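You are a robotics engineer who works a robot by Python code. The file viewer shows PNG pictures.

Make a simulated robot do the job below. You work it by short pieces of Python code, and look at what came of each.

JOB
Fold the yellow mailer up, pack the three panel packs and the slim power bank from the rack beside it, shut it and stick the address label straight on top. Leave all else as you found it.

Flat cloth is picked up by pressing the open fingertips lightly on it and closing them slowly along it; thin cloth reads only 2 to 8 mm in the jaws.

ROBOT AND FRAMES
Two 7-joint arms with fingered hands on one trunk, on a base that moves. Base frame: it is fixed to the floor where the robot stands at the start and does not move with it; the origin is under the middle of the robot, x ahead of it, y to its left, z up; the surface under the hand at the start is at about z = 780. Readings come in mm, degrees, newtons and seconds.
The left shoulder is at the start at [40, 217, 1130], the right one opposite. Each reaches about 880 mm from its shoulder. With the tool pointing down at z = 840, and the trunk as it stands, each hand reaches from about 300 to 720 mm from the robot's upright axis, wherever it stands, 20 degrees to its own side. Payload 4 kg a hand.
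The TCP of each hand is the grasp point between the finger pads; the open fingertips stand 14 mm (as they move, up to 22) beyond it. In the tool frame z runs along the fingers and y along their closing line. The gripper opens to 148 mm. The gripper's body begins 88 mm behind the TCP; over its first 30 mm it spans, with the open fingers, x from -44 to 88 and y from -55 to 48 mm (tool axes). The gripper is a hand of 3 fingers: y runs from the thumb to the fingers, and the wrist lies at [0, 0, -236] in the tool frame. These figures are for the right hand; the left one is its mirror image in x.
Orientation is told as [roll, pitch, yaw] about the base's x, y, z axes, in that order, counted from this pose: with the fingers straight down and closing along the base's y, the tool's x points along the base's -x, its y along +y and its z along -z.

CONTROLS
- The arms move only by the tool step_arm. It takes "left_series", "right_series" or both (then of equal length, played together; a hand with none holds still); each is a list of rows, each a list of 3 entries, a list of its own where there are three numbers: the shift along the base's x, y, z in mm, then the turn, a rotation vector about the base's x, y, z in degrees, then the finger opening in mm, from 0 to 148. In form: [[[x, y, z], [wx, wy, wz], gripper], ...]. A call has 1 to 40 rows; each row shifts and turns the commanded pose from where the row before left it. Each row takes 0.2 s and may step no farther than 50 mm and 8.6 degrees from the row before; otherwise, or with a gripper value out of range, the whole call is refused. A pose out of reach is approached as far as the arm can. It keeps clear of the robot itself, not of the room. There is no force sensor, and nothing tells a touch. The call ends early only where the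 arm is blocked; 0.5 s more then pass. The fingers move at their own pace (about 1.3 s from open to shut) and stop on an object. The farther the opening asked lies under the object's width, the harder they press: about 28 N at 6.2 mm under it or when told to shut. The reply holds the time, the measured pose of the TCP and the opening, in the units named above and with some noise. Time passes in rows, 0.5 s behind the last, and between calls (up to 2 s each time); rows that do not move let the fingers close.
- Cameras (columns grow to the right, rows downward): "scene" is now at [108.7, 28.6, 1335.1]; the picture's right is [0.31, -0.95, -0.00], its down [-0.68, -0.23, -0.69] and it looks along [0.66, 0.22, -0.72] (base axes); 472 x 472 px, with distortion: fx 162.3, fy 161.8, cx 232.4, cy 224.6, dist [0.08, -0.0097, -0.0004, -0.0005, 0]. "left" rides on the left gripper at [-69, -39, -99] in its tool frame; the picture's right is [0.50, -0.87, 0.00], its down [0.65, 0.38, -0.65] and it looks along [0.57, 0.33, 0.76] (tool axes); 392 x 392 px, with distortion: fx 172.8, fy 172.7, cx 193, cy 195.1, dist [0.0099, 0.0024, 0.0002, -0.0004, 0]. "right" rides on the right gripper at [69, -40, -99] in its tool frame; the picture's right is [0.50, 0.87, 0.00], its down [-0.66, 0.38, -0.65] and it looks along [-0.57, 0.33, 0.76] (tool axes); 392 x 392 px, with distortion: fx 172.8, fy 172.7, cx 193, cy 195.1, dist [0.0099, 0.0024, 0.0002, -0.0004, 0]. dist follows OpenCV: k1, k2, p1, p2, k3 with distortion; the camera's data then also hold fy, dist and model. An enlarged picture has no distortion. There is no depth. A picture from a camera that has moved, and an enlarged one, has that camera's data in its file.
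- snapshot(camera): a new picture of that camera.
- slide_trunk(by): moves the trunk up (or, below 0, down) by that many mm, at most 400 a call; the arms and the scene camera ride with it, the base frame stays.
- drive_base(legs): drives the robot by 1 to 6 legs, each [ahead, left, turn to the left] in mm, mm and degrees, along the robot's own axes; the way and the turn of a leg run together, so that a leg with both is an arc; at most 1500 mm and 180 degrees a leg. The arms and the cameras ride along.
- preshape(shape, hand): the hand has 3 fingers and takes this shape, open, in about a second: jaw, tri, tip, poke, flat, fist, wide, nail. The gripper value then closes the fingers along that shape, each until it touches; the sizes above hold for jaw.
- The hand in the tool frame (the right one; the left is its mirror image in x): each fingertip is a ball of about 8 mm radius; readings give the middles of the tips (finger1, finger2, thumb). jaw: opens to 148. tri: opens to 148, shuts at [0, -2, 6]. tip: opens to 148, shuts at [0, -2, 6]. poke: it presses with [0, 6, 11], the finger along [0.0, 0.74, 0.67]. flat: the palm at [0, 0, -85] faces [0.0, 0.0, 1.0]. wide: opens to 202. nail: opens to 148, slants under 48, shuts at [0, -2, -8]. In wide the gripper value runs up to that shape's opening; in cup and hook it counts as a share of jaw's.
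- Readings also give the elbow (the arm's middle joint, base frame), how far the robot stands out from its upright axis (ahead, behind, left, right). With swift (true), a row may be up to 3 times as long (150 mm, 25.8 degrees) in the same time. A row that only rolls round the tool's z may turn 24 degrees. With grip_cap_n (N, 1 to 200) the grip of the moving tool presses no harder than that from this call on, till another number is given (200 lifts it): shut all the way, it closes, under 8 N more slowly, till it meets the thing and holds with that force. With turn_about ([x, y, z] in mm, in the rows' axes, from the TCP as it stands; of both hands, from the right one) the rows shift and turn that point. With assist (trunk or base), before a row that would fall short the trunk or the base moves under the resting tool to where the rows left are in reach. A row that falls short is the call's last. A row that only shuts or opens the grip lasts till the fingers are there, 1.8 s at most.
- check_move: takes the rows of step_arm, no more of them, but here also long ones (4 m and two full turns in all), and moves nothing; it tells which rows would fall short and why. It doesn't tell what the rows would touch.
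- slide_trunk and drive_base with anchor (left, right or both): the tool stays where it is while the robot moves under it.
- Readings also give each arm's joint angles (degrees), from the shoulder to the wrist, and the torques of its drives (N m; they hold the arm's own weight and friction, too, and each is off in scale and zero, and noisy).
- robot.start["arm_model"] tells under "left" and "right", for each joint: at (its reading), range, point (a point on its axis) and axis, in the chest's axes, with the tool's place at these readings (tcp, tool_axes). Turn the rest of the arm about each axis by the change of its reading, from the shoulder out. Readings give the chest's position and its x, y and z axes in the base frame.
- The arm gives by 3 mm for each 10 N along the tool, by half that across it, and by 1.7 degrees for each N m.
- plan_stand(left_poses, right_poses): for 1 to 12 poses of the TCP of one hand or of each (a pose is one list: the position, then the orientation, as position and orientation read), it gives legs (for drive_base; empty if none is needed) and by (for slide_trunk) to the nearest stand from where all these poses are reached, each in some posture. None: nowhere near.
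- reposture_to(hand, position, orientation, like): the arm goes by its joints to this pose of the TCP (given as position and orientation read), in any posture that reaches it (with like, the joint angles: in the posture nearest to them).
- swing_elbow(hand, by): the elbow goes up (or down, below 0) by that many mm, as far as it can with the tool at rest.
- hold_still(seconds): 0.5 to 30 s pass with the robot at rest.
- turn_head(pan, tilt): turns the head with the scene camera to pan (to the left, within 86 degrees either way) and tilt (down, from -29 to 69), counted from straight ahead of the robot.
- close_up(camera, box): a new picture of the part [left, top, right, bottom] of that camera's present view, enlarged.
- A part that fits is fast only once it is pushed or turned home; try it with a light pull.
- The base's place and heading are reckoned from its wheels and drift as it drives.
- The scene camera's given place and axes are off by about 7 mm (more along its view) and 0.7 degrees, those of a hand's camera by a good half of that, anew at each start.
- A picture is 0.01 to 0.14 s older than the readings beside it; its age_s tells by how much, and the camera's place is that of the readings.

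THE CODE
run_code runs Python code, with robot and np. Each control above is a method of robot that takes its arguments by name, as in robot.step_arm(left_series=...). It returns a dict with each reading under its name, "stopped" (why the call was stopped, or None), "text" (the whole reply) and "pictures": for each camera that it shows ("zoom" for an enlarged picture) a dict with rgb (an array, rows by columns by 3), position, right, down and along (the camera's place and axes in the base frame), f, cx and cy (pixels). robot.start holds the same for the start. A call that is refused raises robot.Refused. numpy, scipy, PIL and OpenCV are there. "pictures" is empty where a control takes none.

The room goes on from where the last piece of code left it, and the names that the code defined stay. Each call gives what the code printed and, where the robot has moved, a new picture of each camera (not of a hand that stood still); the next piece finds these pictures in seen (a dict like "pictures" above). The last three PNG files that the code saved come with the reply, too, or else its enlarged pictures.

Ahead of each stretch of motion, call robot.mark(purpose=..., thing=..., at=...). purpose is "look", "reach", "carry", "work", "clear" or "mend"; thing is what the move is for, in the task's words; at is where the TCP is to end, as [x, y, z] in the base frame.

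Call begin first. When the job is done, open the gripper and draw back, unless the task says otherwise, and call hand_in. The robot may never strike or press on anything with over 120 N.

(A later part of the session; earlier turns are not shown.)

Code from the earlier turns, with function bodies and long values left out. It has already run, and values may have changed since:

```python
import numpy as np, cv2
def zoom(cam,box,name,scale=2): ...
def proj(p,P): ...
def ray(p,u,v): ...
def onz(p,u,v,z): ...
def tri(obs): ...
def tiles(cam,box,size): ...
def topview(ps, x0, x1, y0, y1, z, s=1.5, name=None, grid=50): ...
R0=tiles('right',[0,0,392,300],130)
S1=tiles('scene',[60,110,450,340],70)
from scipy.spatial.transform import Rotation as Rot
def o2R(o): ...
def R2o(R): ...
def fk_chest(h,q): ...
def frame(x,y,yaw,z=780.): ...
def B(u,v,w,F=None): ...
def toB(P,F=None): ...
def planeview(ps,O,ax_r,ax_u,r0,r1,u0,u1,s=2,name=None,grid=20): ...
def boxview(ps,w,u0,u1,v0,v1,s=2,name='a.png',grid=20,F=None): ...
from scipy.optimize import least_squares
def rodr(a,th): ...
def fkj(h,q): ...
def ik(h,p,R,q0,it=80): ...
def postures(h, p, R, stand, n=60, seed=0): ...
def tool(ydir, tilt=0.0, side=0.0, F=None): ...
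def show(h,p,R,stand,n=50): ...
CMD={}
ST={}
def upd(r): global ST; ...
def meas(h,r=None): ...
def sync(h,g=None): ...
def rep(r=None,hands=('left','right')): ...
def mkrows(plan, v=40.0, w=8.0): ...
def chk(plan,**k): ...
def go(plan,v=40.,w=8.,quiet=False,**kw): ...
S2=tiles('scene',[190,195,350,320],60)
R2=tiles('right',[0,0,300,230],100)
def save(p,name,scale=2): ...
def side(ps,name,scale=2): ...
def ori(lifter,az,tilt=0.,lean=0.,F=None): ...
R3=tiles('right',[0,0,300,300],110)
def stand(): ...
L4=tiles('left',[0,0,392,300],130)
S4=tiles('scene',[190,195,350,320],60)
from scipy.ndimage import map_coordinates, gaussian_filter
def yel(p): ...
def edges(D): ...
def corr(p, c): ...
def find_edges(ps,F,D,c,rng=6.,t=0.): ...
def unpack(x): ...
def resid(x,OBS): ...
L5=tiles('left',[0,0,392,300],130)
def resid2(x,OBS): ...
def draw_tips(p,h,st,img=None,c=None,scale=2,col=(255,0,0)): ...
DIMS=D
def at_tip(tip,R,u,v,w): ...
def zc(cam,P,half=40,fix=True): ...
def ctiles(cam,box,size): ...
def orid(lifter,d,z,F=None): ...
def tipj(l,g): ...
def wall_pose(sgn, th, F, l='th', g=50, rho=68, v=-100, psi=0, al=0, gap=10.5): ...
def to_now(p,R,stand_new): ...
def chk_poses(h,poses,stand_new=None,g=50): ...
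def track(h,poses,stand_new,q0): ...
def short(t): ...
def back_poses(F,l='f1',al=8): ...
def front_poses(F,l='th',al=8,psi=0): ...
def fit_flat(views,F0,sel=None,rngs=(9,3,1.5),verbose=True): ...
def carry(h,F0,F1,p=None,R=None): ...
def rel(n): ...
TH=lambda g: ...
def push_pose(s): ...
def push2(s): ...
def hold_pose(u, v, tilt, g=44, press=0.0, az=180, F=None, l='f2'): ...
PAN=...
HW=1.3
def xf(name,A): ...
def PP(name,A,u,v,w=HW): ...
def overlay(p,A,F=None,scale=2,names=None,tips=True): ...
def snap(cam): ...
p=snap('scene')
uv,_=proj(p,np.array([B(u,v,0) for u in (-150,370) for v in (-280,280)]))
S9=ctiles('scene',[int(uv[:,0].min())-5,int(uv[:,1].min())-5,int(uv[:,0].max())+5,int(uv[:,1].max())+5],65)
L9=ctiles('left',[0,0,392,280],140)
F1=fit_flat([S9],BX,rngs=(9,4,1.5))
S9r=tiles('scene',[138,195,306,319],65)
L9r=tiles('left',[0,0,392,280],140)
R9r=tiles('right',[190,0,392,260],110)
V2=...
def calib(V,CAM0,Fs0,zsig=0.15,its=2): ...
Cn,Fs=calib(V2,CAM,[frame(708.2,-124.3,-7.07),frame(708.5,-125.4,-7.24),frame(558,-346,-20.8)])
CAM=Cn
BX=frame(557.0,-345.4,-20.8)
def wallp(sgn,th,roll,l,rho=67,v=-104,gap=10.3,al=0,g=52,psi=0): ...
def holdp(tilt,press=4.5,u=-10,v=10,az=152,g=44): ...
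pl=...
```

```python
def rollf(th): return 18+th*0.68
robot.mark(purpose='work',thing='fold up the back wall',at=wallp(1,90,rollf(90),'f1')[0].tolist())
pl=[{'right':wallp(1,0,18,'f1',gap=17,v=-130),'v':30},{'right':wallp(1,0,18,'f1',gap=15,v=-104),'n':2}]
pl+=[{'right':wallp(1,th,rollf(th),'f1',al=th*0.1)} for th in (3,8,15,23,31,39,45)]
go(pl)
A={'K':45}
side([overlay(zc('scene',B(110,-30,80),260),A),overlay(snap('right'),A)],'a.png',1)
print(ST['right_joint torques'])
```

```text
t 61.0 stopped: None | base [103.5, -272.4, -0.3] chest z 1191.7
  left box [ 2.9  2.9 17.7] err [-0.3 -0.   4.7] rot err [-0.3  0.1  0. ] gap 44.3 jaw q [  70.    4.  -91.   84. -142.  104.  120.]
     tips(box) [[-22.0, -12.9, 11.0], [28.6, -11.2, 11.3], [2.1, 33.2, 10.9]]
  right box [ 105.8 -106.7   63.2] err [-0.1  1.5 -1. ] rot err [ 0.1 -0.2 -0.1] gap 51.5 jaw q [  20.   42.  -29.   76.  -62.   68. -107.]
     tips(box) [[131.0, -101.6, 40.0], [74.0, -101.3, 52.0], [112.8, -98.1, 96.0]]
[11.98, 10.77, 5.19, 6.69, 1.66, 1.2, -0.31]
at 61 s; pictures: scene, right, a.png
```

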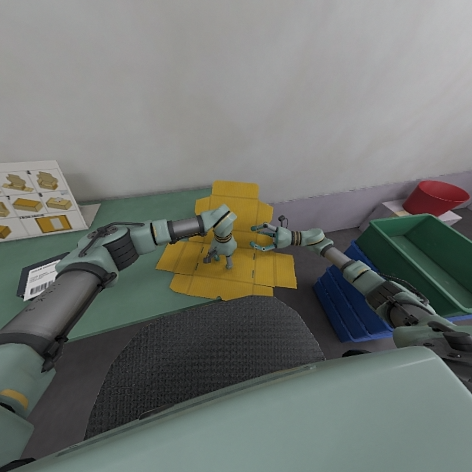

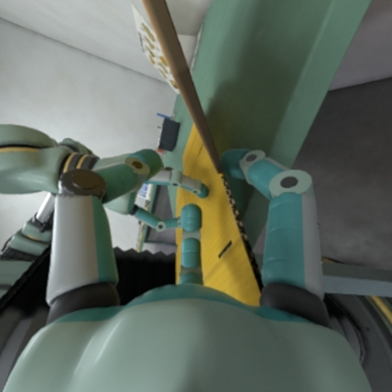

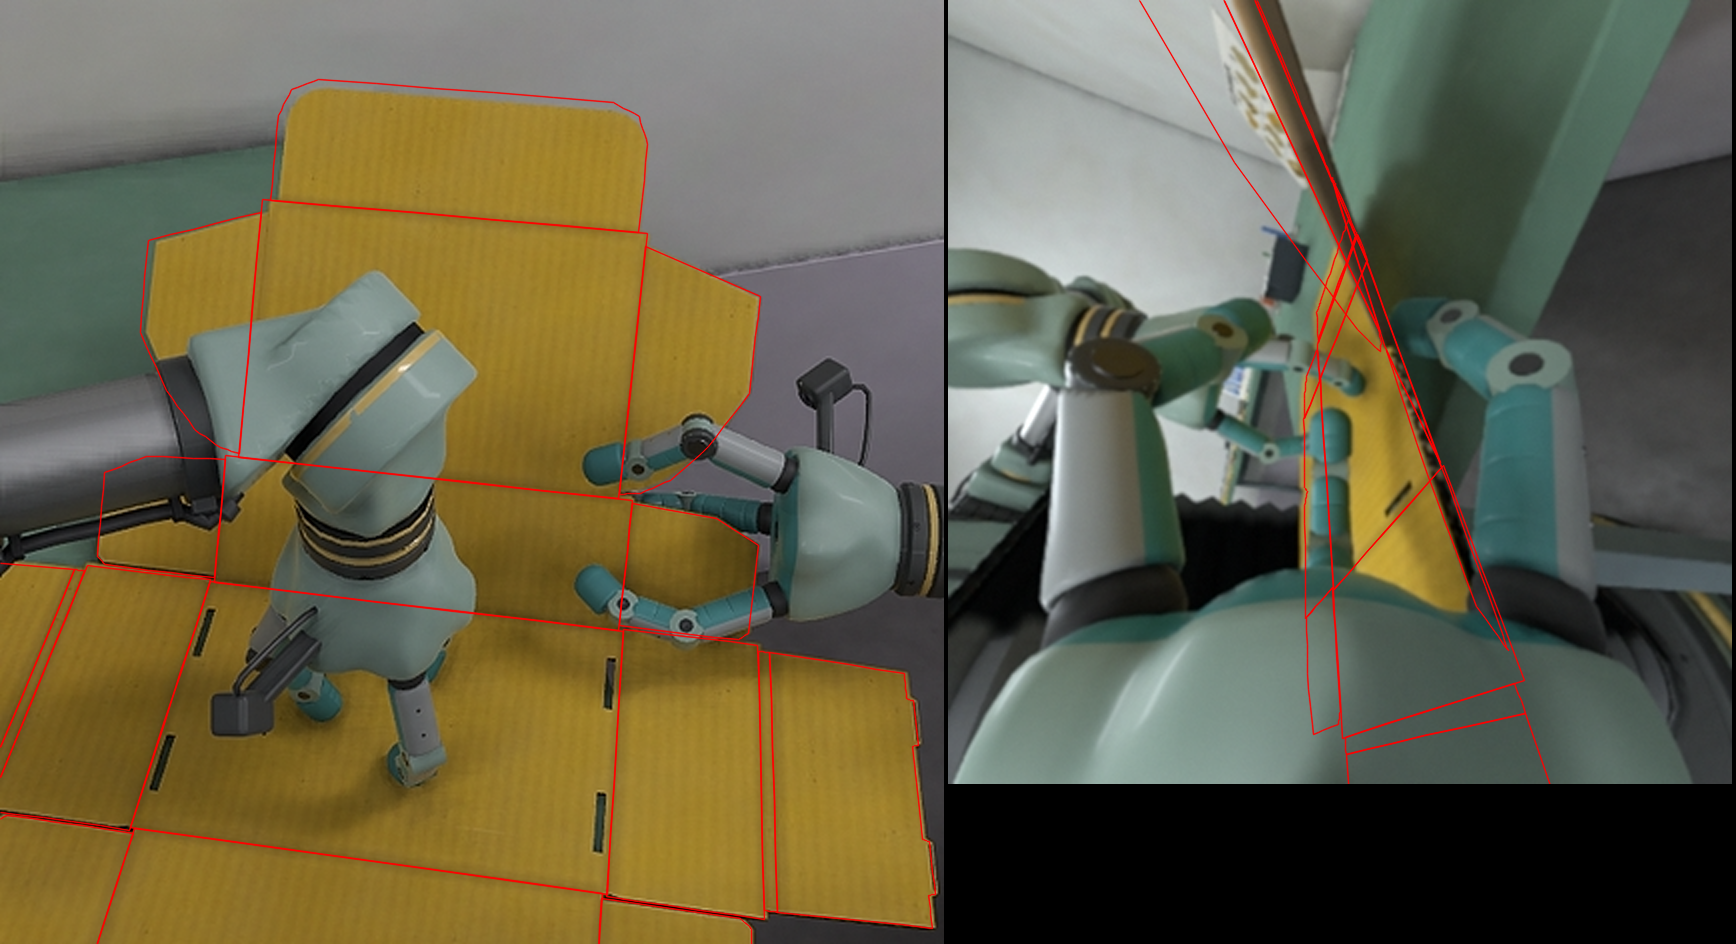

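```python
pl=[]
for th,tl in ((52,5),(60,11),(68,17),(76,23),(84,28),(92,32),(100,35),(107,36),(112,36)):
    pl.append({'right':wallp(1,th,rollf(th),'f1',al=th*0.1),'left':holdp(tl,press=4.5)})
chk(pl)
go(pl)
A={'K':112}
side([overlay(zc('scene',B(30,-30,120),280),A),overlay(snap('right'),A)],'a.png',1)
print(ST['right_joint torques'])
```

```text
9 rows: every row is in reach
left fingertips at the last pose, as now bent (base frame): [[528.0, -344.0, 787.0], [571.0, -354.0, 813.0], [567.0, -310.0, 787.0]]
right fingertips at the last pose, as now bent (base frame): [[576.0, -462.0, 847.0], [530.0, -452.0, 815.0], [530.0, -439.0, 872.0]]
t 63.7 stopped: None | base [103.5, -272.4, -0.3] chest z 1191.9
  left box [-6.6  7.7 25.7] err [ 0.8 -0.9  5. ] rot err [ 0.6  1.4 -0.3] gap 43.7 jaw q [  77.   19. -113.  114. -164.   63.  172.]
     tips(box) [[-25.9, -11.1, 11.9], [17.7, -5.2, 37.6], [-2.3, 33.5, 12.9]]
  right box [  29.1 -108.7   68.9] err [1.8 1.6 2.8] rot err [ 0.4 -0.2 -0.4] gap 51.6 jaw q [   5.   46.  -22.   99.  -70.   55. -135.]
     tips(box) [[62.2, -101.7, 71.7], [14.5, -108.2, 38.1], [10.3, -97.3, 95.7]]
[6.54, 10.43, 3.44, 5.66, 0.78, 0.73, -0.22]
at 64 s; pictures: scene, right, left, a.png
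```

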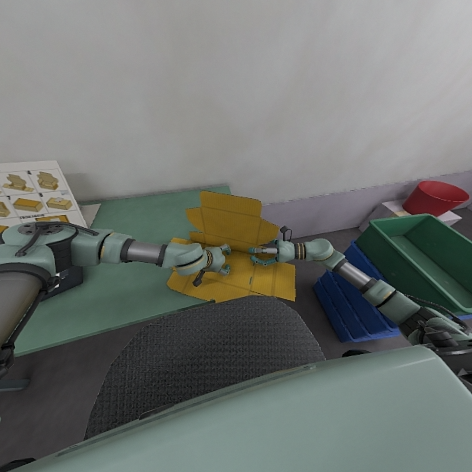

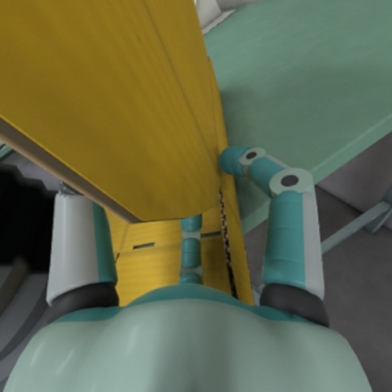

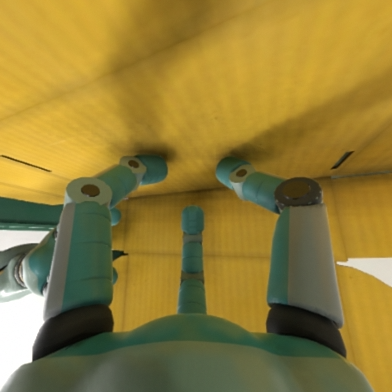

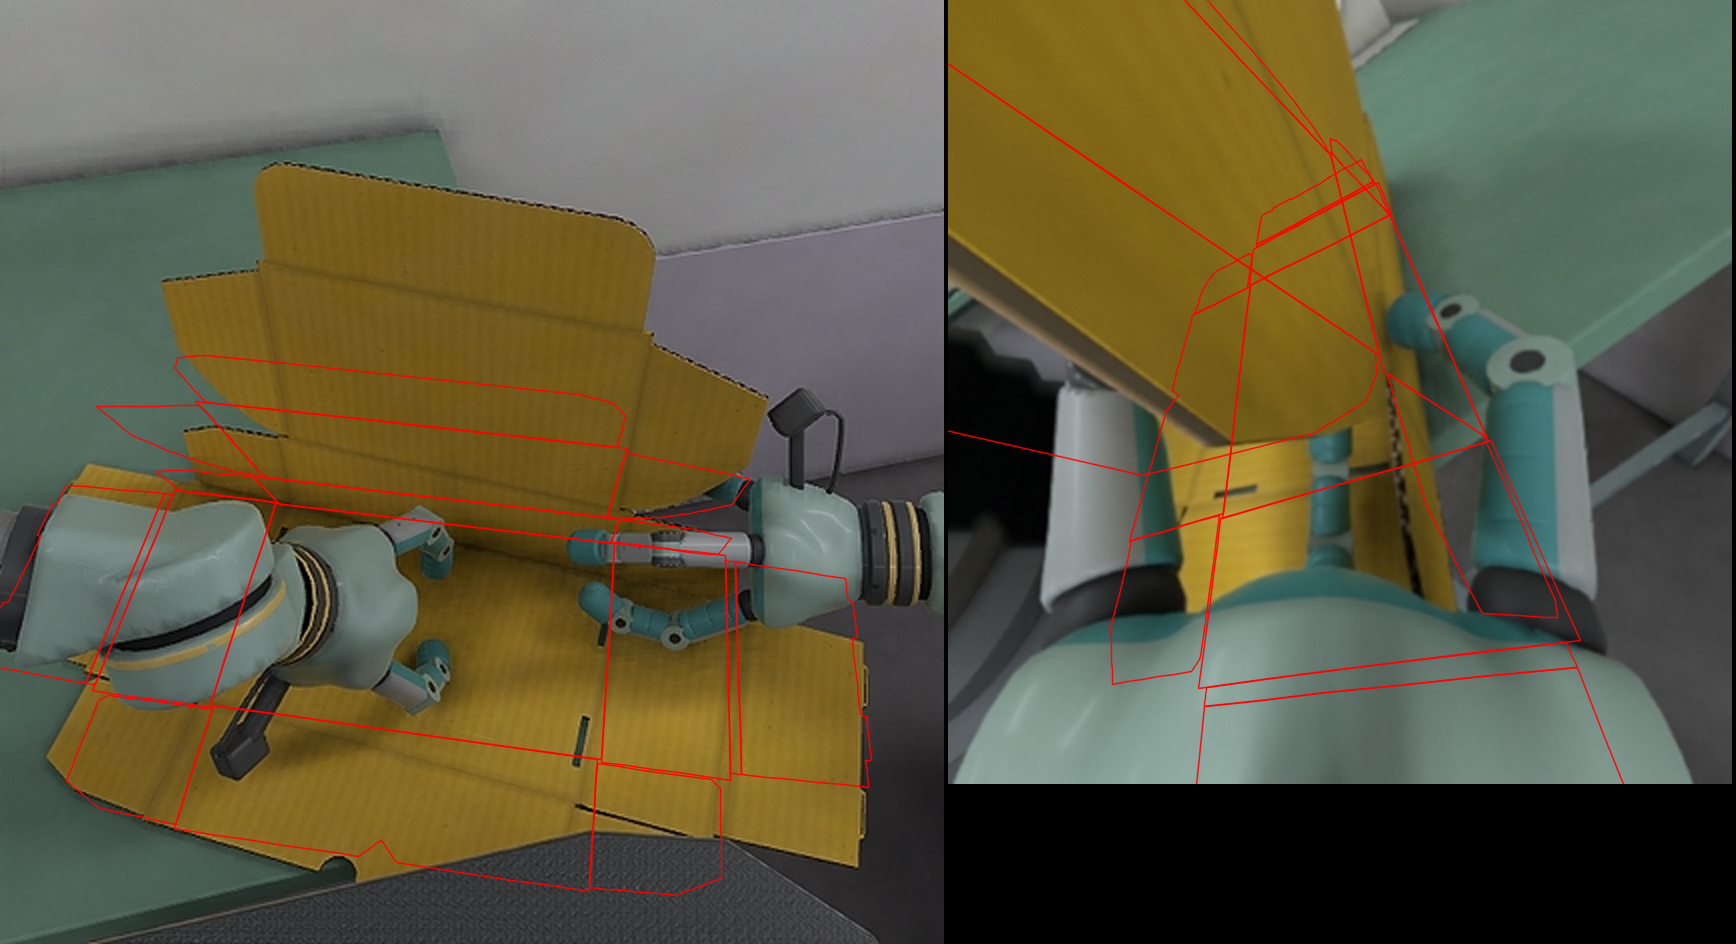

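```python
def model_samples(A,names):
    out=[]
    for n in names:
        par,hp,d,o=PAN[n]; R,t=xf(n,A); c=np.mean(o,0)
        if n=='base':
            for s in (1,-1):
                for q in (1,-1):
                    for u in (31,40,50): out+= [(n,q*u,s*112.1,0,s),(n,q*u,s*116.5,0,-s)]
                    out+=[(n,q*24.8,s*114.3,q,0),(n,q*56.4,s*114.3,-q,0)]
            continue
        for i in range(len(o)-1):
            a=np.array(o[i],float); b=np.array(o[i+1],float); L=np.linalg.norm(b-a)
            if L<14: continue
            e=(b-a)/L; nn=np.array([e[1],-e[0]]); nn*=np.sign((a-c)@nn)
            for k in np.linspace(0,1,int(L/14)+3)[1:-1]:
                p=a+k*(b-a); out.append((n,p[0],p[1],nn[0],nn[1]))
    return out
def fit_model(ps,A0,F0,free,names=None,rngs=(8,4,2),pose=True,verbose=True,pts=()):
    A=dict(A0); F=F0; names=names or list(PAN); SM=model_samples(A,names)
    def un(y):
        a=dict(A); a.update(zip(free,y[:len(free)])); return a,(frame(*y[len(free):],F0['o'][2]) if pose else F0)
    y=np.r_[[A.get(k,0) for k in free],[F['o'][0],F['o'][1],F['yaw']] if pose else []]
    for rng in rngs:
        a,F=un(y); X={n:xf(n,a) for n in names}; ob=[]; ss=np.arange(-rng-3,rng+3.01,0.25)
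        for n,u,v,nu,nv in SM:
            R,t=X[n]
            for grp in ps:
                best=None
                for p in grp:
                    sidew=2.6 if (F['R']@R[:,2])@(p['position']-B(*(R@[u,v,HW]+t),F))>0 else 0.
                    P=F['o']+(np.stack([u+nu*ss,v+nv*ss,np.full_like(ss,sidew)],1)@R.T+t)@F['R'].T
                    uv,z=proj(p,P); h,w=p['rgb'].shape[:2]; m=min(uv.min(),w-1-uv[:,0].max(),h-1-uv[:,1].max())
                    if z.min()>10 and m>2 and (best is None or m>best[0]): best=(m,p,uv,sidew,z.mean())
                if best is None: continue
                _,p,uv,sidew,z=best
                if np.linalg.norm(uv[-1]-uv[0])<5: continue
                im=p['rgb'].astype(float) if '_f' not in p else p['_f']; p['_f']=im
                yy=map_coordinates(yel(p),[uv[:,1],uv[:,0]],order=1); g=-np.gradient(gaussian_filter(yy,1.5)); g[:12]=0; g[-12:]=0; j=int(np.argmax(g))
                hi=yy[max(j-8,0)]; lo=yy[j:j+10].min()
                if hi>45 and lo<0.45*hi: ob.append((n,u,v,nu,nv,sidew,p,uv[j],z))
        def f(y):
            a,F=un(y); X={n:xf(n,a) for n in names}; r=[]
            for n,u,v,nu,nv,sw,p,uv,z in ob:
                R,t=X[n]; q,_=proj(p,F['o']+(np.array([[u,v,sw],[u-nv,v+nu,sw]])@R.T+t)@F['R'].T); e=q[1]-q[0]; e/=np.linalg.norm(e)
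                r.append((e[0]*(uv[1]-q[0,1])-e[1]*(uv[0]-q[0,0]))*z/p['f'])
            return np.r_[r,(y[:len(free)]-[A.get(k,0) for k in free])*0.02]
        s=least_squares(f,y,loss='cauchy',f_scale=max(rng/4,0.4),max_nfev=12); y=s.x
    a,F=un(y)
    if verbose:
        from collections import Counter
        print('fit',{k:round(float(a[k]),1) for k in free},np.round(F['o'],1),round(float(F['yaw']),1),'n',dict(Counter(o[0] for o in ob)),'med',round(float(np.median(np.abs(s.fun))),2))
    return a,F
def fit_pts(obs,A0,F0,free,pose=True):
    # obs: (picture,px,py,panel,u,v) with px,py in the picture's own pixels
    def un(y):
        a=dict(A0); a.update(zip(free,y[:len(free)])); return a,(frame(*y[len(free):],F0['o'][2]) if pose else F0)
    def f(y):
        a,F=un(y); r=[]
        for p,px,py,n,u,v in obs:
            q,z=proj(p,B(*PP(n,a,u,v),F)); r+=list((q-[px,py])*z/p['f'])
        return np.r_[r,(y[:len(free)]-[A0.get(k,0) for k in free])*0.003]
    s=least_squares(f,np.r_[[A0.get(k,0) for k in free],[F0['o'][0],F0['o'][1],F0['yaw']] if pose else []]); a,F=un(s.x)
    print('pts',{k:round(float(a[k]),1) for k in free},np.round(F['o'],1),round(float(F['yaw']),1),'res',np.round(s.fun[:2*len(obs)],1))
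    return a,F
Z=zc('scene',B(30,-30,120),280)
a,F=fit_pts([(Z,858/2,866/2,'iR',-71.1,-275.8),(Z,577/2,805/2,'base',-78,-119),(Z,47/2,757/2,'eFL',-134,190),(Z,652/2,333/2,'lid',301.3,-110.3),(Z,258/2,260/2,'lid',301.3,110.3),(Z,162/2,282/2,'dL',272,175.8),(Z,768/2,398/2,'dR',272,-175.8),(Z,184/2,431/2,'eKL',134,190.1)],{'K':85},BX,['K','lid'])
def stiles(P=None,half=300,size=65):
    p=snap('scene'); uv,z=proj(p,B(30,0,80) if P is None else P); hp=half*p['f']/z
    return ctiles('scene',[int(max(uv[0]-hp,0)),int(max(uv[1]-hp*0.8,0)),int(min(uv[0]+hp,472)),int(min(uv[1]+hp*0.8,472))],size)
SS=stiles(half=330)
A,BX=fit_model([SS],a,F,['K','lid','tuck','dL','dR'],rngs=(4,2))
side([overlay(zc('scene',B(30,-30,120),280),A),overlay(snap('left'),A)],'a.png',1)
rep(); print(ST['left_joint torques'])
```

```text
pts {'K': 88.3, 'lid': -0.5} [ 544.6 -340.1  780. ] -27.8 res [-0.9  0.2 -0.6 -0.7  0.7  0.7  0.1  0.5  0.5  0.8  0.3 -0.5  0.  -0.5 -0.   0.3]
fit {'K': 87.7, 'lid': -0.3, 'tuck': 3.0, 'dL': 1.6, 'dR': 1.5} [ 544.5 -339.6  780. ] -27.9 n {'base': 15, 'F': 13, 'tuck': 29, 'eFL': 11, 'eKL': 10, 'dL': 17, 'oL': 1, 'iL': 9, 'eFR': 4, 'eKR': 6, 'dR': 17, 'oR': 6, 'iR': 22} med 0.22
t 63.7 stopped: None | base [103.5, -272.4, -0.3] chest z 1191.9
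  left box [ 6.3  7.5 25.7] err [ 0.9 -0.8  5. ] rot err [ 0.4  1.4 -0.3] gap 43.7 jaw q [  77.   19. -113.  114. -164.   63.  172.]
     tips(box) [[-10.7, -13.4, 11.9], [32.0, -2.3, 37.6], [7.3, 33.7, 12.9]]
  right box [  56.  -103.6   68.9] err [1.6 1.8 2.8] rot err [ 0.4 -0.2 -0.4] gap 51.6 jaw q [   5.   46.  -22.   99.  -70.   55. -135.]
     tips(box) [[87.9, -92.5, 71.7], [41.4, -104.9, 38.1], [35.9, -94.6, 95.7]]
[14.36, -0.09, 3.77, -0.06, 0.17, 0.21, 0.11]
at 64 s; pictures: a.png
```

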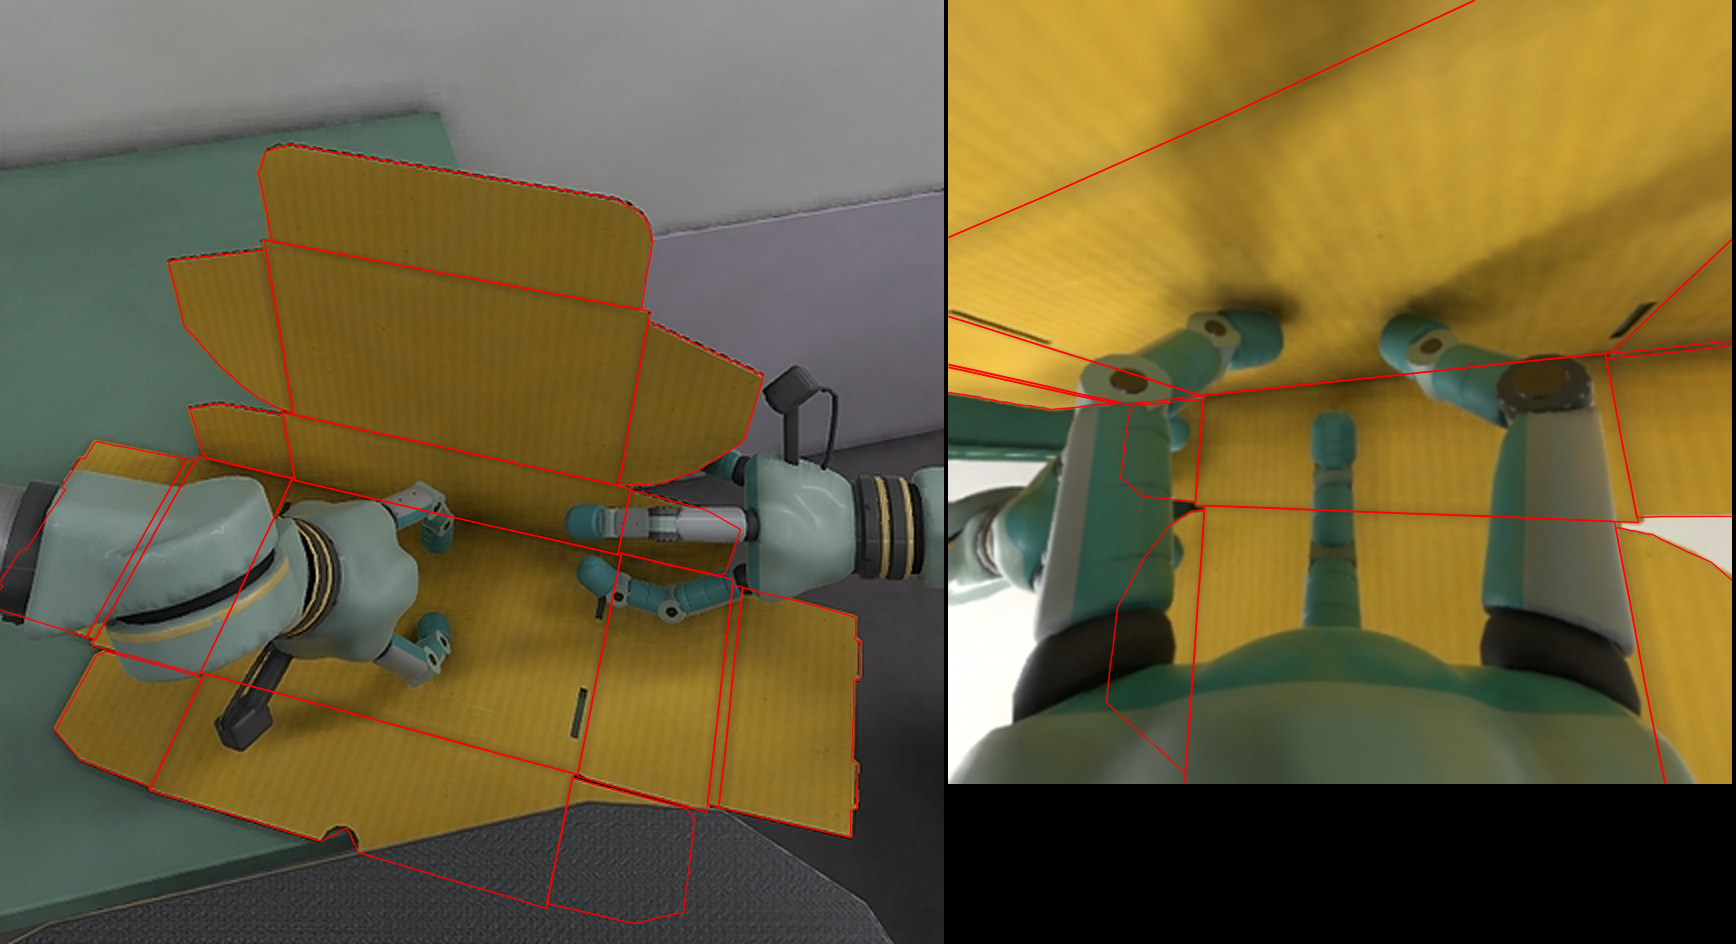

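```python
print(ST['right_joint torques'])
p0,R0_,_=CMD['right']
tip=toB(p0+R0_@tipj('f1',52)); print(tip)
robot.mark(purpose='clear',thing='back wall of the mailer',at=(p0+BX['R']@[24,0,-8]).tolist())
go([{'right':(p0+BX['R']@[24,-4,-8],None,None),'n':4}])
print(ST['right_joint torques'])
SS=stiles(half=330)
best=None
Z=zc('scene',B(30,-30,120),280)
side([overlay(Z,dict(A,K=75)),overlay(snap('right'),dict(A,K=75))],'a.png',1)
```

```text
[6.54, 10.43, 3.44, 5.66, 0.78, 0.73, -0.22]
[ 87.3 -95.   67.3]
t 65.1 stopped: None | base [103.4, -272.4, -0.3] chest z 1191.8
  left box [ 6.2  6.9 26.1] err [ 0.9 -1.4  5.4] rot err [ 0.3  1.4 -0.3] gap 43.9 jaw q [  77.   18. -113.  114. -164.   63.  172.]
     tips(box) [[-10.7, -14.0, 12.3], [31.9, -2.9, 38.0], [7.3, 33.1, 13.3]]
  right box [  78.1 -108.6   57.3] err [-0.4  0.9 -0.8] rot err [ 0.4  0.  -0.2] gap 51.6 jaw q [   9.   45.  -23.   92.  -70.   60. -140.]
     tips(box) [[111.4, -98.2, 58.0], [63.4, -109.9, 26.5], [58.1, -99.6, 84.1]]
[8.22, 11.5, 3.65, 4.53, 0.78, 0.5, -0.17]
at 65 s; pictures: scene, right, a.png
```

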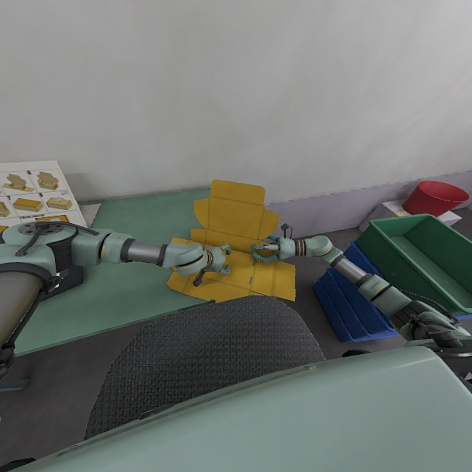

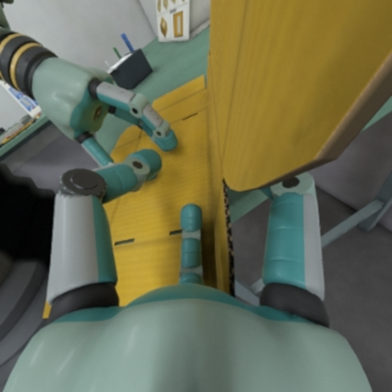

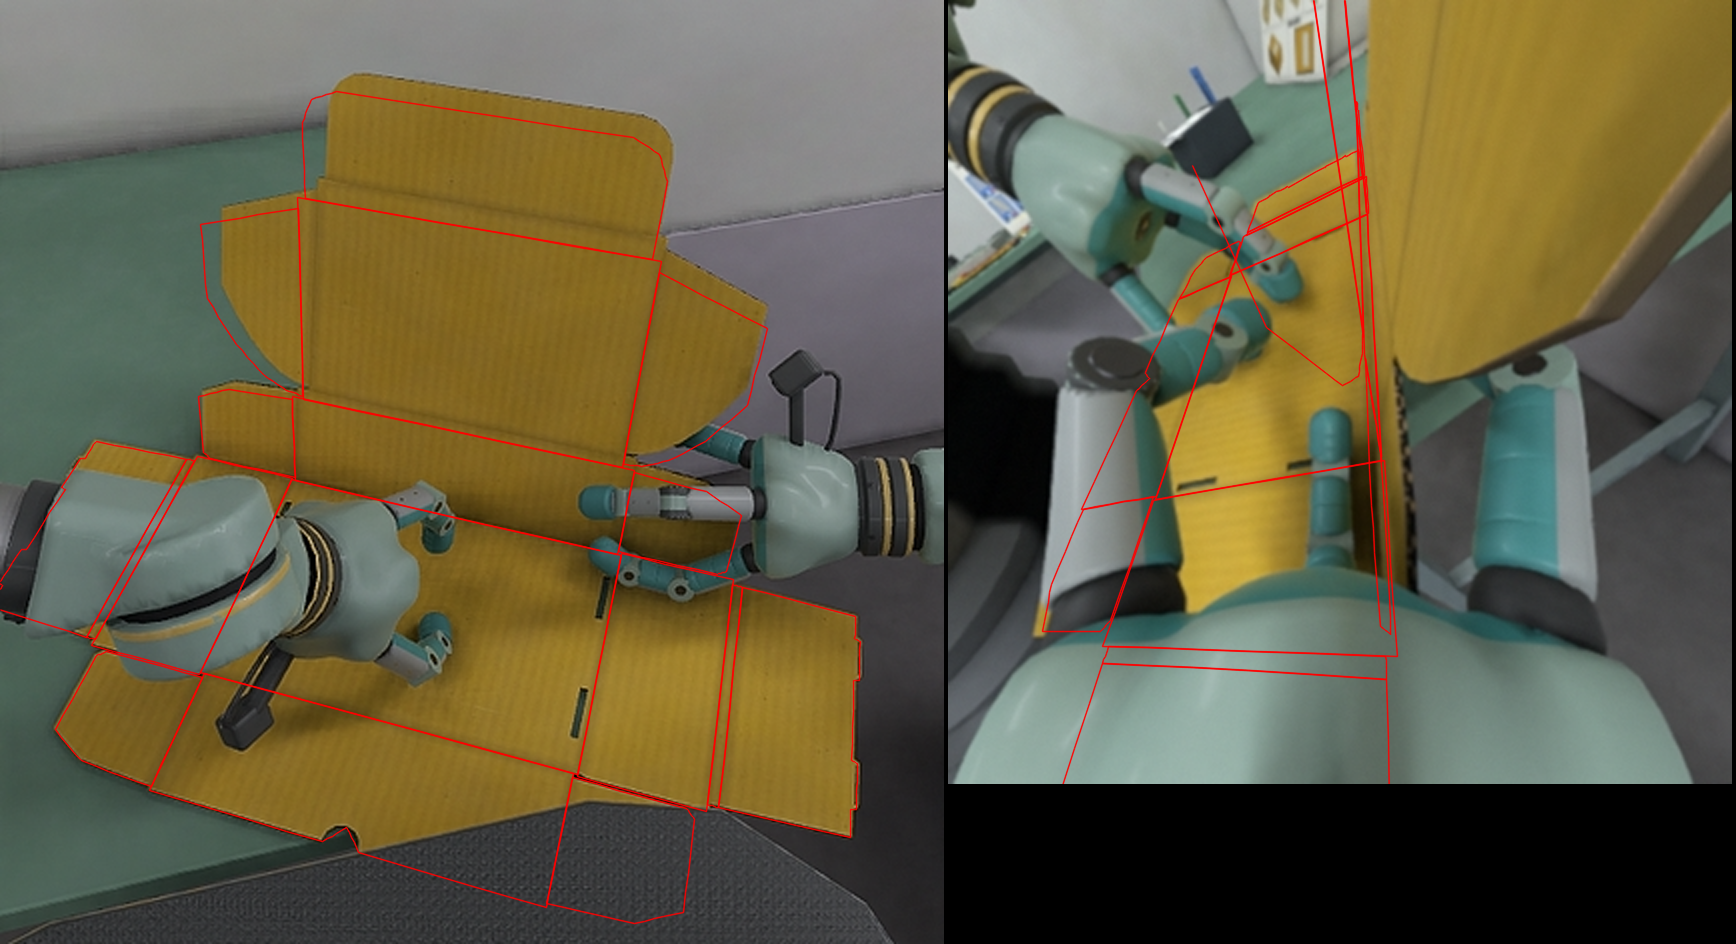

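```python
go([{'right':wallp(1,52,62,'f1',al=5,v=-102),'n':3}])
print(ST['right_joint torques'])
SS=stiles(half=330)
for k0 in (54,60,66):
    a,F=fit_model([SS],dict(A,K=k0,tuck=0,lid=0),BX,['K'],names=['tuck','dL','dR','eKL'],rngs=(10,4,2),pose=False)
Z=zc('scene',B(30,-30,120),280)
side([overlay(Z,a),overlay(snap('right'),a)],'a.png',1)
```

```text
t 66.8 stopped: None | base [103.4, -272.4, -0.3] chest z 1191.8
  left box [ 6.6  6.2 27.1] err [ 1.3 -2.1  6.4] rot err [ 0.4  1.4 -0.4] gap 44.6 jaw q [  77.   18. -113.  114. -164.   63.  172.]
     tips(box) [[-10.4, -14.7, 13.3], [32.3, -3.6, 39.0], [7.6, 33.6, 13.9]]
  right box [  95.  -106.6   64. ] err [-1.1 -0.1 -0.1] rot err [ 0.1  0.1 -0.1] gap 51.0 jaw q [   6.   44.  -21.   91.  -61.   54. -112.]
     tips(box) [[124.8, -102.0, 47.8], [66.5, -101.9, 45.8], [94.2, -97.7, 97.4]]
[8.38, 11.5, 5.15, 4.88, 1.0, 0.44, -0.23]
fit {'K': 51.5} [ 544.5 -339.6  780. ] -27.9 n {'tuck': 22, 'dL': 17, 'dR': 12, 'eKL': 10} med 0.5
fit {'K': 51.5} [ 544.5 -339.6  780. ] -27.9 n {'tuck': 22, 'dL': 17, 'dR': 12, 'eKL': 10} med 0.5
fit {'K': 51.5} [ 544.5 -339.6  780. ] -27.9 n {'tuck': 22, 'dL': 17, 'dR': 12, 'eKL': 10} med 0.48
at 67 s; pictures: scene, right, a.png
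```

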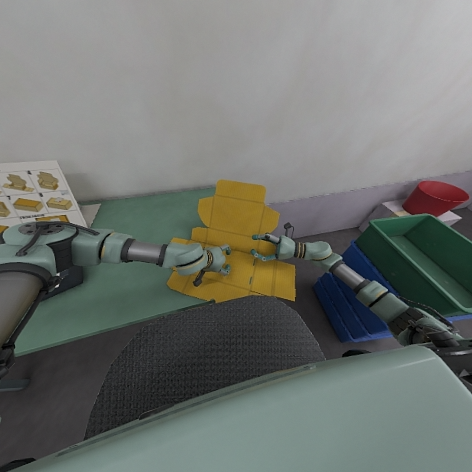

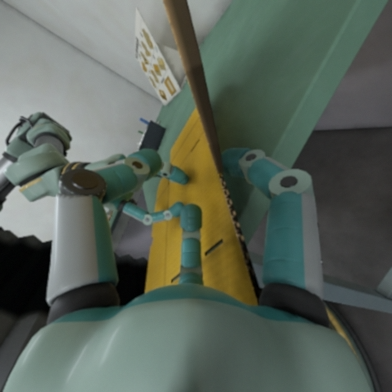

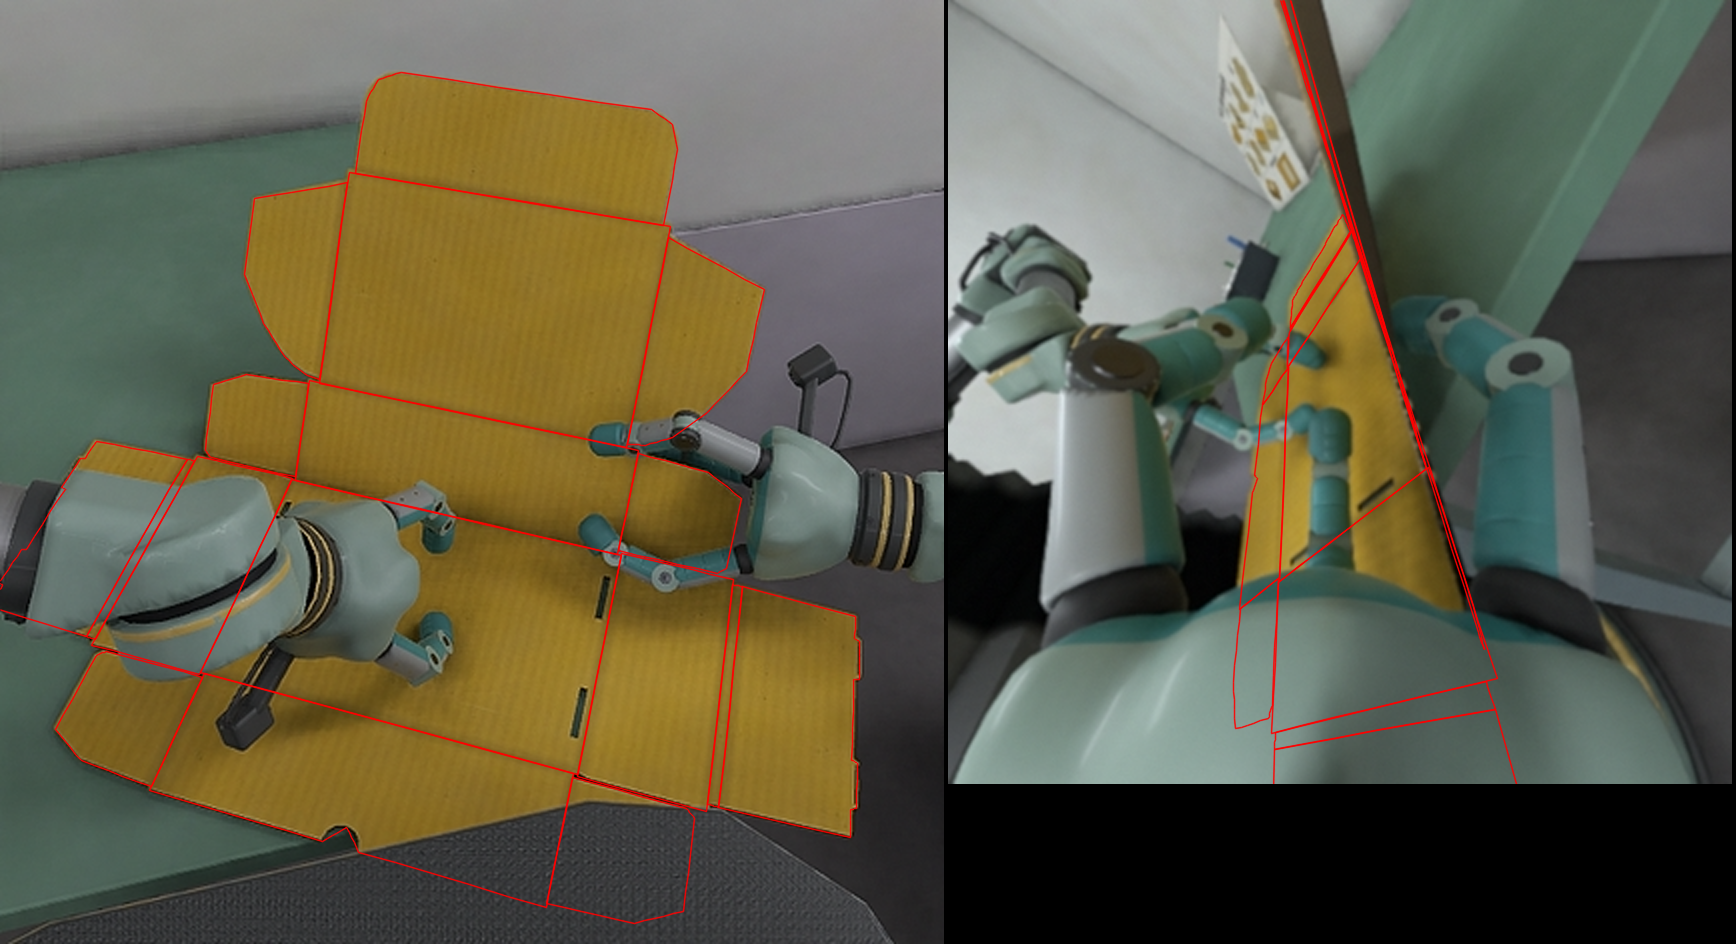

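```python
go([{'right':wallp(1,30,45,'f1',al=3,v=-102),'left':holdp(36,press=4.5) and tuple(CMD['left']),'n':4}])
print(ST['right_joint torques'],ST['left_joint torques'])
SS=stiles(half=330)
for k0 in (30,36,42,48):
    a,F=fit_model([SS],dict(A,K=k0,tuck=0,lid=0),BX,['K','lid'],names=['tuck','dL','dR','eKL'],rngs=(10,4,2),pose=False)
Z=zc('scene',B(30,-30,120),280)
side([overlay(Z,a),overlay(snap('right'),a)],'a.png',1)
```

```text
t 68.1 stopped: None | base [103.4, -272.4, -0.3] chest z 1191.8
  left box [ 6.7  6.8 27. ] err [ 1.3 -1.5  6.3] rot err [ 0.4  1.4 -0.4] gap 43.7 jaw q [  77.   18. -113.  114. -164.   63.  172.]
     tips(box) [[-10.3, -14.1, 13.2], [32.3, -3.1, 38.9], [7.4, 33.4, 14.6]]
  right box [ 115.8 -106.5   49.9] err [-0.2  0.2 -0.3] rot err [ 0.1 -0.1  0. ] gap 51.7 jaw q [  10.   42.  -24.   82.  -57.   59. -104.]
     tips(box) [[139.3, -101.5, 25.7], [83.4, -100.8, 40.9], [124.9, -98.8, 82.4]]
[9.52, 11.38, 3.98, 4.3, 0.86, 0.38, -0.17] [13.81, 0.97, 3.72, -0.87, 0.1, 0.33, 0.15]
fit {'K': 32.2, 'lid': -1.5} [ 544.5 -339.6  780. ] -27.9 n {'tuck': 29, 'dL': 17, 'dR': 14, 'eKL': 15} med 0.44
fit {'K': 32.2, 'lid': -1.6} [ 544.5 -339.6  780. ] -27.9 n {'tuck': 29, 'dL': 17, 'dR': 14, 'eKL': 15} med 0.45
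fit {'K': 32.2, 'lid': -1.6} [ 544.5 -339.6  780. ] -27.9 n {'tuck': 29, 'dL': 17, 'dR': 14, 'eKL': 15} med 0.45
fit {'K': 32.3, 'lid': -1.7} [ 544.5 -339.6  780. ] -27.9 n {'tuck': 29, 'dL': 17, 'dR': 14, 'eKL': 15} med 0.34
at 68 s; pictures: scene, right, a.png
```

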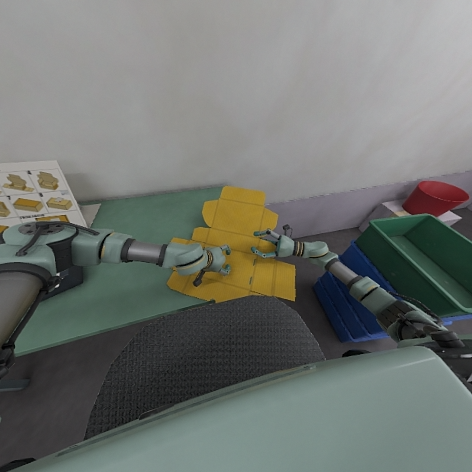

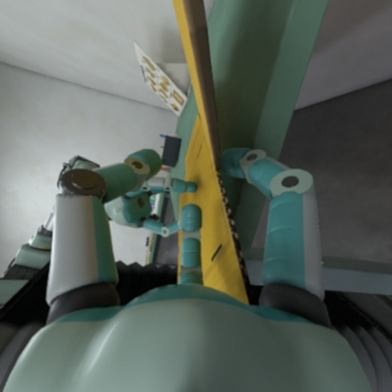

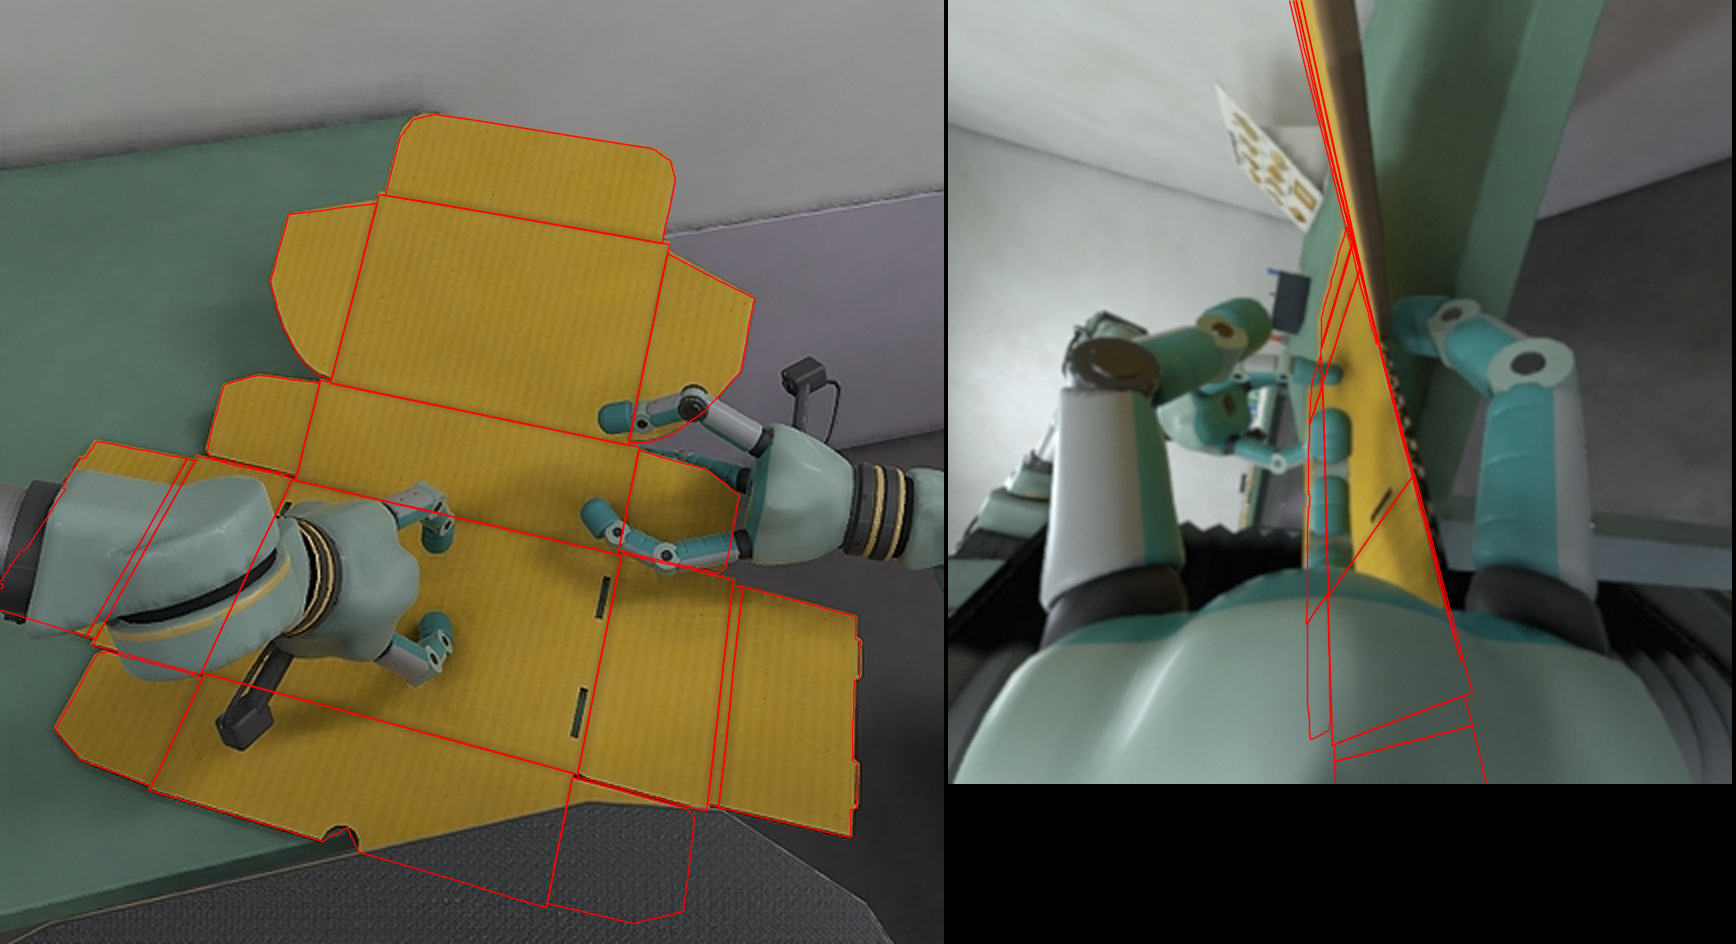

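```python
A=dict(K=32.2,lid=-1.5)
def pushp(sgn,th,l,roll=None,rho=64,v=-100,gap=10.5,al=0,g=148,psi=0):
    # the back of finger l pushes the wall's outer face; the rest of the hand is behind it
    t=np.radians(th); e=np.array([sgn*np.cos(t),0,np.sin(t)]); n=np.array([-sgn*np.sin(t),0,np.cos(t)])
    tip=np.array([sgn*76.8,v,HW])+rho*e-gap*n; r=np.radians(th if roll is None else roll)
    R=orid(l,[sgn*np.sin(r),0,-np.cos(r)],np.array([np.tan(np.radians(psi)),1,-np.tan(np.radians(al))]))
    return (B(*tip)-R@tipj(l,g),R,float(g))
def world_tips(P): return [np.round(P[0]+P[1]@tipj(l,P[2])).tolist() for l in ('f1','f2','th')]
def trk(h,poses): 
    for (ok,q,e),P in zip(track(h,[p[:2] for p in poses],stand(),ST[h+'_joint angles']),poses): print('  ',ok,np.round(q).astype(int).tolist(),world_tips(P))
seq=[wallp(1,30,45,'f1',v=-215),pushp(1,25,'f2',roll=40,v=-215),pushp(1,27,'f2',roll=45,v=-104),pushp(1,60,'f2',roll=78,v=-102),pushp(1,90,'f2',roll=108,v=-100,al=3),pushp(1,125,'f2',roll=135,v=-100,al=5),pushp(1,160,'f2',roll=160,v=-100,al=6)]
trk('right',seq); print(short(chk_poses('right',[p[:2] for p in seq])))
for az in (125,135,145):
    hp=[holdp(38,press=10,u=-42,v=-25,az=az)]
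    trk('left',hp); print(az,short(chk_poses('left',[p[:2] for p in hp])))
```

```text
True [3, 48, -17, 73, -51, 78, -120] [[568.0, -595.0, 806.0], [518.0, -569.0, 821.0], [554.0, -588.0, 863.0]]
   False [37, 32, -42, 4, -65, 119, -93] [[589.0, -606.0, 659.0], [567.0, -595.0, 799.0], [685.0, -657.0, 750.0]]
   False [37, 26, -39, 16, -59, 99, -84] [[651.0, -514.0, 664.0], [618.0, -496.0, 801.0], [740.0, -560.0, 764.0]]
   True [28, 35, -32, 49, -56, 80, -94] [[694.0, -534.0, 736.0], [601.0, -485.0, 831.0], [721.0, -548.0, 875.0]]
   True [19, 43, -25, 77, -59, 63, -102] [[697.0, -535.0, 816.0], [575.0, -469.0, 845.0], [662.0, -508.0, 951.0]]
   True [10, 46, -21, 97, -63, 51, -114] [[664.0, -512.0, 876.0], [541.0, -451.0, 840.0], [579.0, -458.0, 976.0]]
   True [0, 46, -17, 108, -70, 44, -132] [[616.0, -480.0, 904.0], [516.0, -437.0, 813.0], [501.0, -413.0, 952.0]]
right hand would fall short: row 2, 3 (row 2: the arm is stretched; short by 23.0 mm and 12.0 degrees; another posture of the arm reaches the last pose; with assist the robot looks for a place from which the rows are in reach)
   True [83, 20, -125, 111, -146, 29, 151] [[499.0, -371.0, 809.0], [469.0, -339.0, 782.0], [521.0, -333.0, 782.0]]
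125 every row is in reach
   True [78, 22, -119, 116, -159, 42, 160] [[504.0, -370.0, 809.0], [469.0, -344.0, 782.0], [519.0, -329.0, 782.0]]
135 every row is in reach
   False [64, 24, -103, 119, -162, 62, 151] [[509.0, -368.0, 809.0], [470.0, -349.0, 782.0], [516.0, -325.0, 782.0]]
145 left hand would fall short: row 1 (row 1: joint 5, 7 at its end (1 is at the shoulder); short by 21.0 mm and 5.0 degrees; another posture of the arm reaches the last pose; with assist the robot looks for a place from which the rows are in reach)
at 68 s; pictures: scene
```

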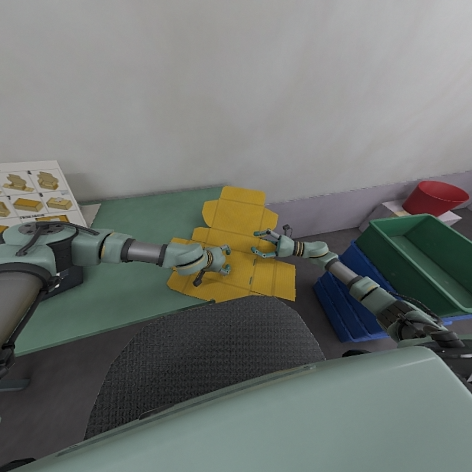

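```python
stn=(*stand()[:3],1127)
def trk2(h,poses,stn):
    for (ok,q,e),P in zip(track(h,[p[:2] for p in poses],stn,ST[h+'_joint angles']),poses): print('  ',ok,np.round(q).astype(int).tolist(),world_tips(P))
    c=ST['robot x, y, heading']; print(short(chk_poses(h,[p[:2] for p in poses],(c[0],c[1],c[2],stn[3]))))
seq=[wallp(1,30,45,'f1',v=-212),pushp(1,25,'f2',roll=42,v=-205,g=125,al=4),pushp(1,27,'f2',roll=45,v=-106,g=125,al=4),pushp(1,60,'f2',roll=78,v=-102,g=125,al=3),pushp(1,90,'f2',roll=108,v=-100,al=3,g=125),pushp(1,125,'f2',roll=135,v=-100,al=3,g=125),pushp(1,160,'f2',roll=160,v=-100,al=3,g=125)]
trk2('right',seq,stn)
for az in (128,135): trk2('left',[holdp(38,press=10,u=-42,v=-25,az=az)],stn)
print('table edge in box',toB([420,-468,780]),toB([620,-468,780]))
```

```text
True [-1, 54, -12, 87, -48, 69, -109] [[569.0, -592.0, 806.0], [519.0, -566.0, 821.0], [556.0, -585.0, 863.0]]
   True [23, 48, -38, 52, -48, 85, -64] [[591.0, -605.0, 680.0], [572.0, -586.0, 799.0], [673.0, -643.0, 761.0]]
   True [27, 41, -39, 58, -49, 71, -56] [[642.0, -520.0, 683.0], [618.0, -498.0, 801.0], [721.0, -555.0, 770.0]]
   True [25, 45, -32, 73, -52, 63, -75] [[679.0, -531.0, 750.0], [601.0, -485.0, 831.0], [705.0, -537.0, 869.0]]
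   True [19, 49, -26, 90, -56, 54, -91] [[680.0, -526.0, 820.0], [575.0, -469.0, 845.0], [649.0, -503.0, 936.0]]
   True [10, 52, -20, 105, -60, 45, -106] [[646.0, -504.0, 871.0], [541.0, -451.0, 840.0], [572.0, -460.0, 958.0]]
   True [0, 50, -15, 115, -66, 40, -126] [[600.0, -478.0, 891.0], [516.0, -437.0, 813.0], [500.0, -422.0, 933.0]]
every row is in reach
   True [89, 22, -120, 119, -142, 36, 152] [[501.0, -371.0, 809.0], [469.0, -341.0, 782.0], [520.0, -332.0, 782.0]]
every row is in reach
   True [86, 23, -116, 122, -152, 46, 159] [[504.0, -370.0, 809.0], [469.0, -344.0, 782.0], [519.0, -329.0, 782.0]]
every row is in reach
table edge in box [ -50.1 -171.7    0. ] [126.7 -78.2   0. ]
at 68 s; pictures: scene
```

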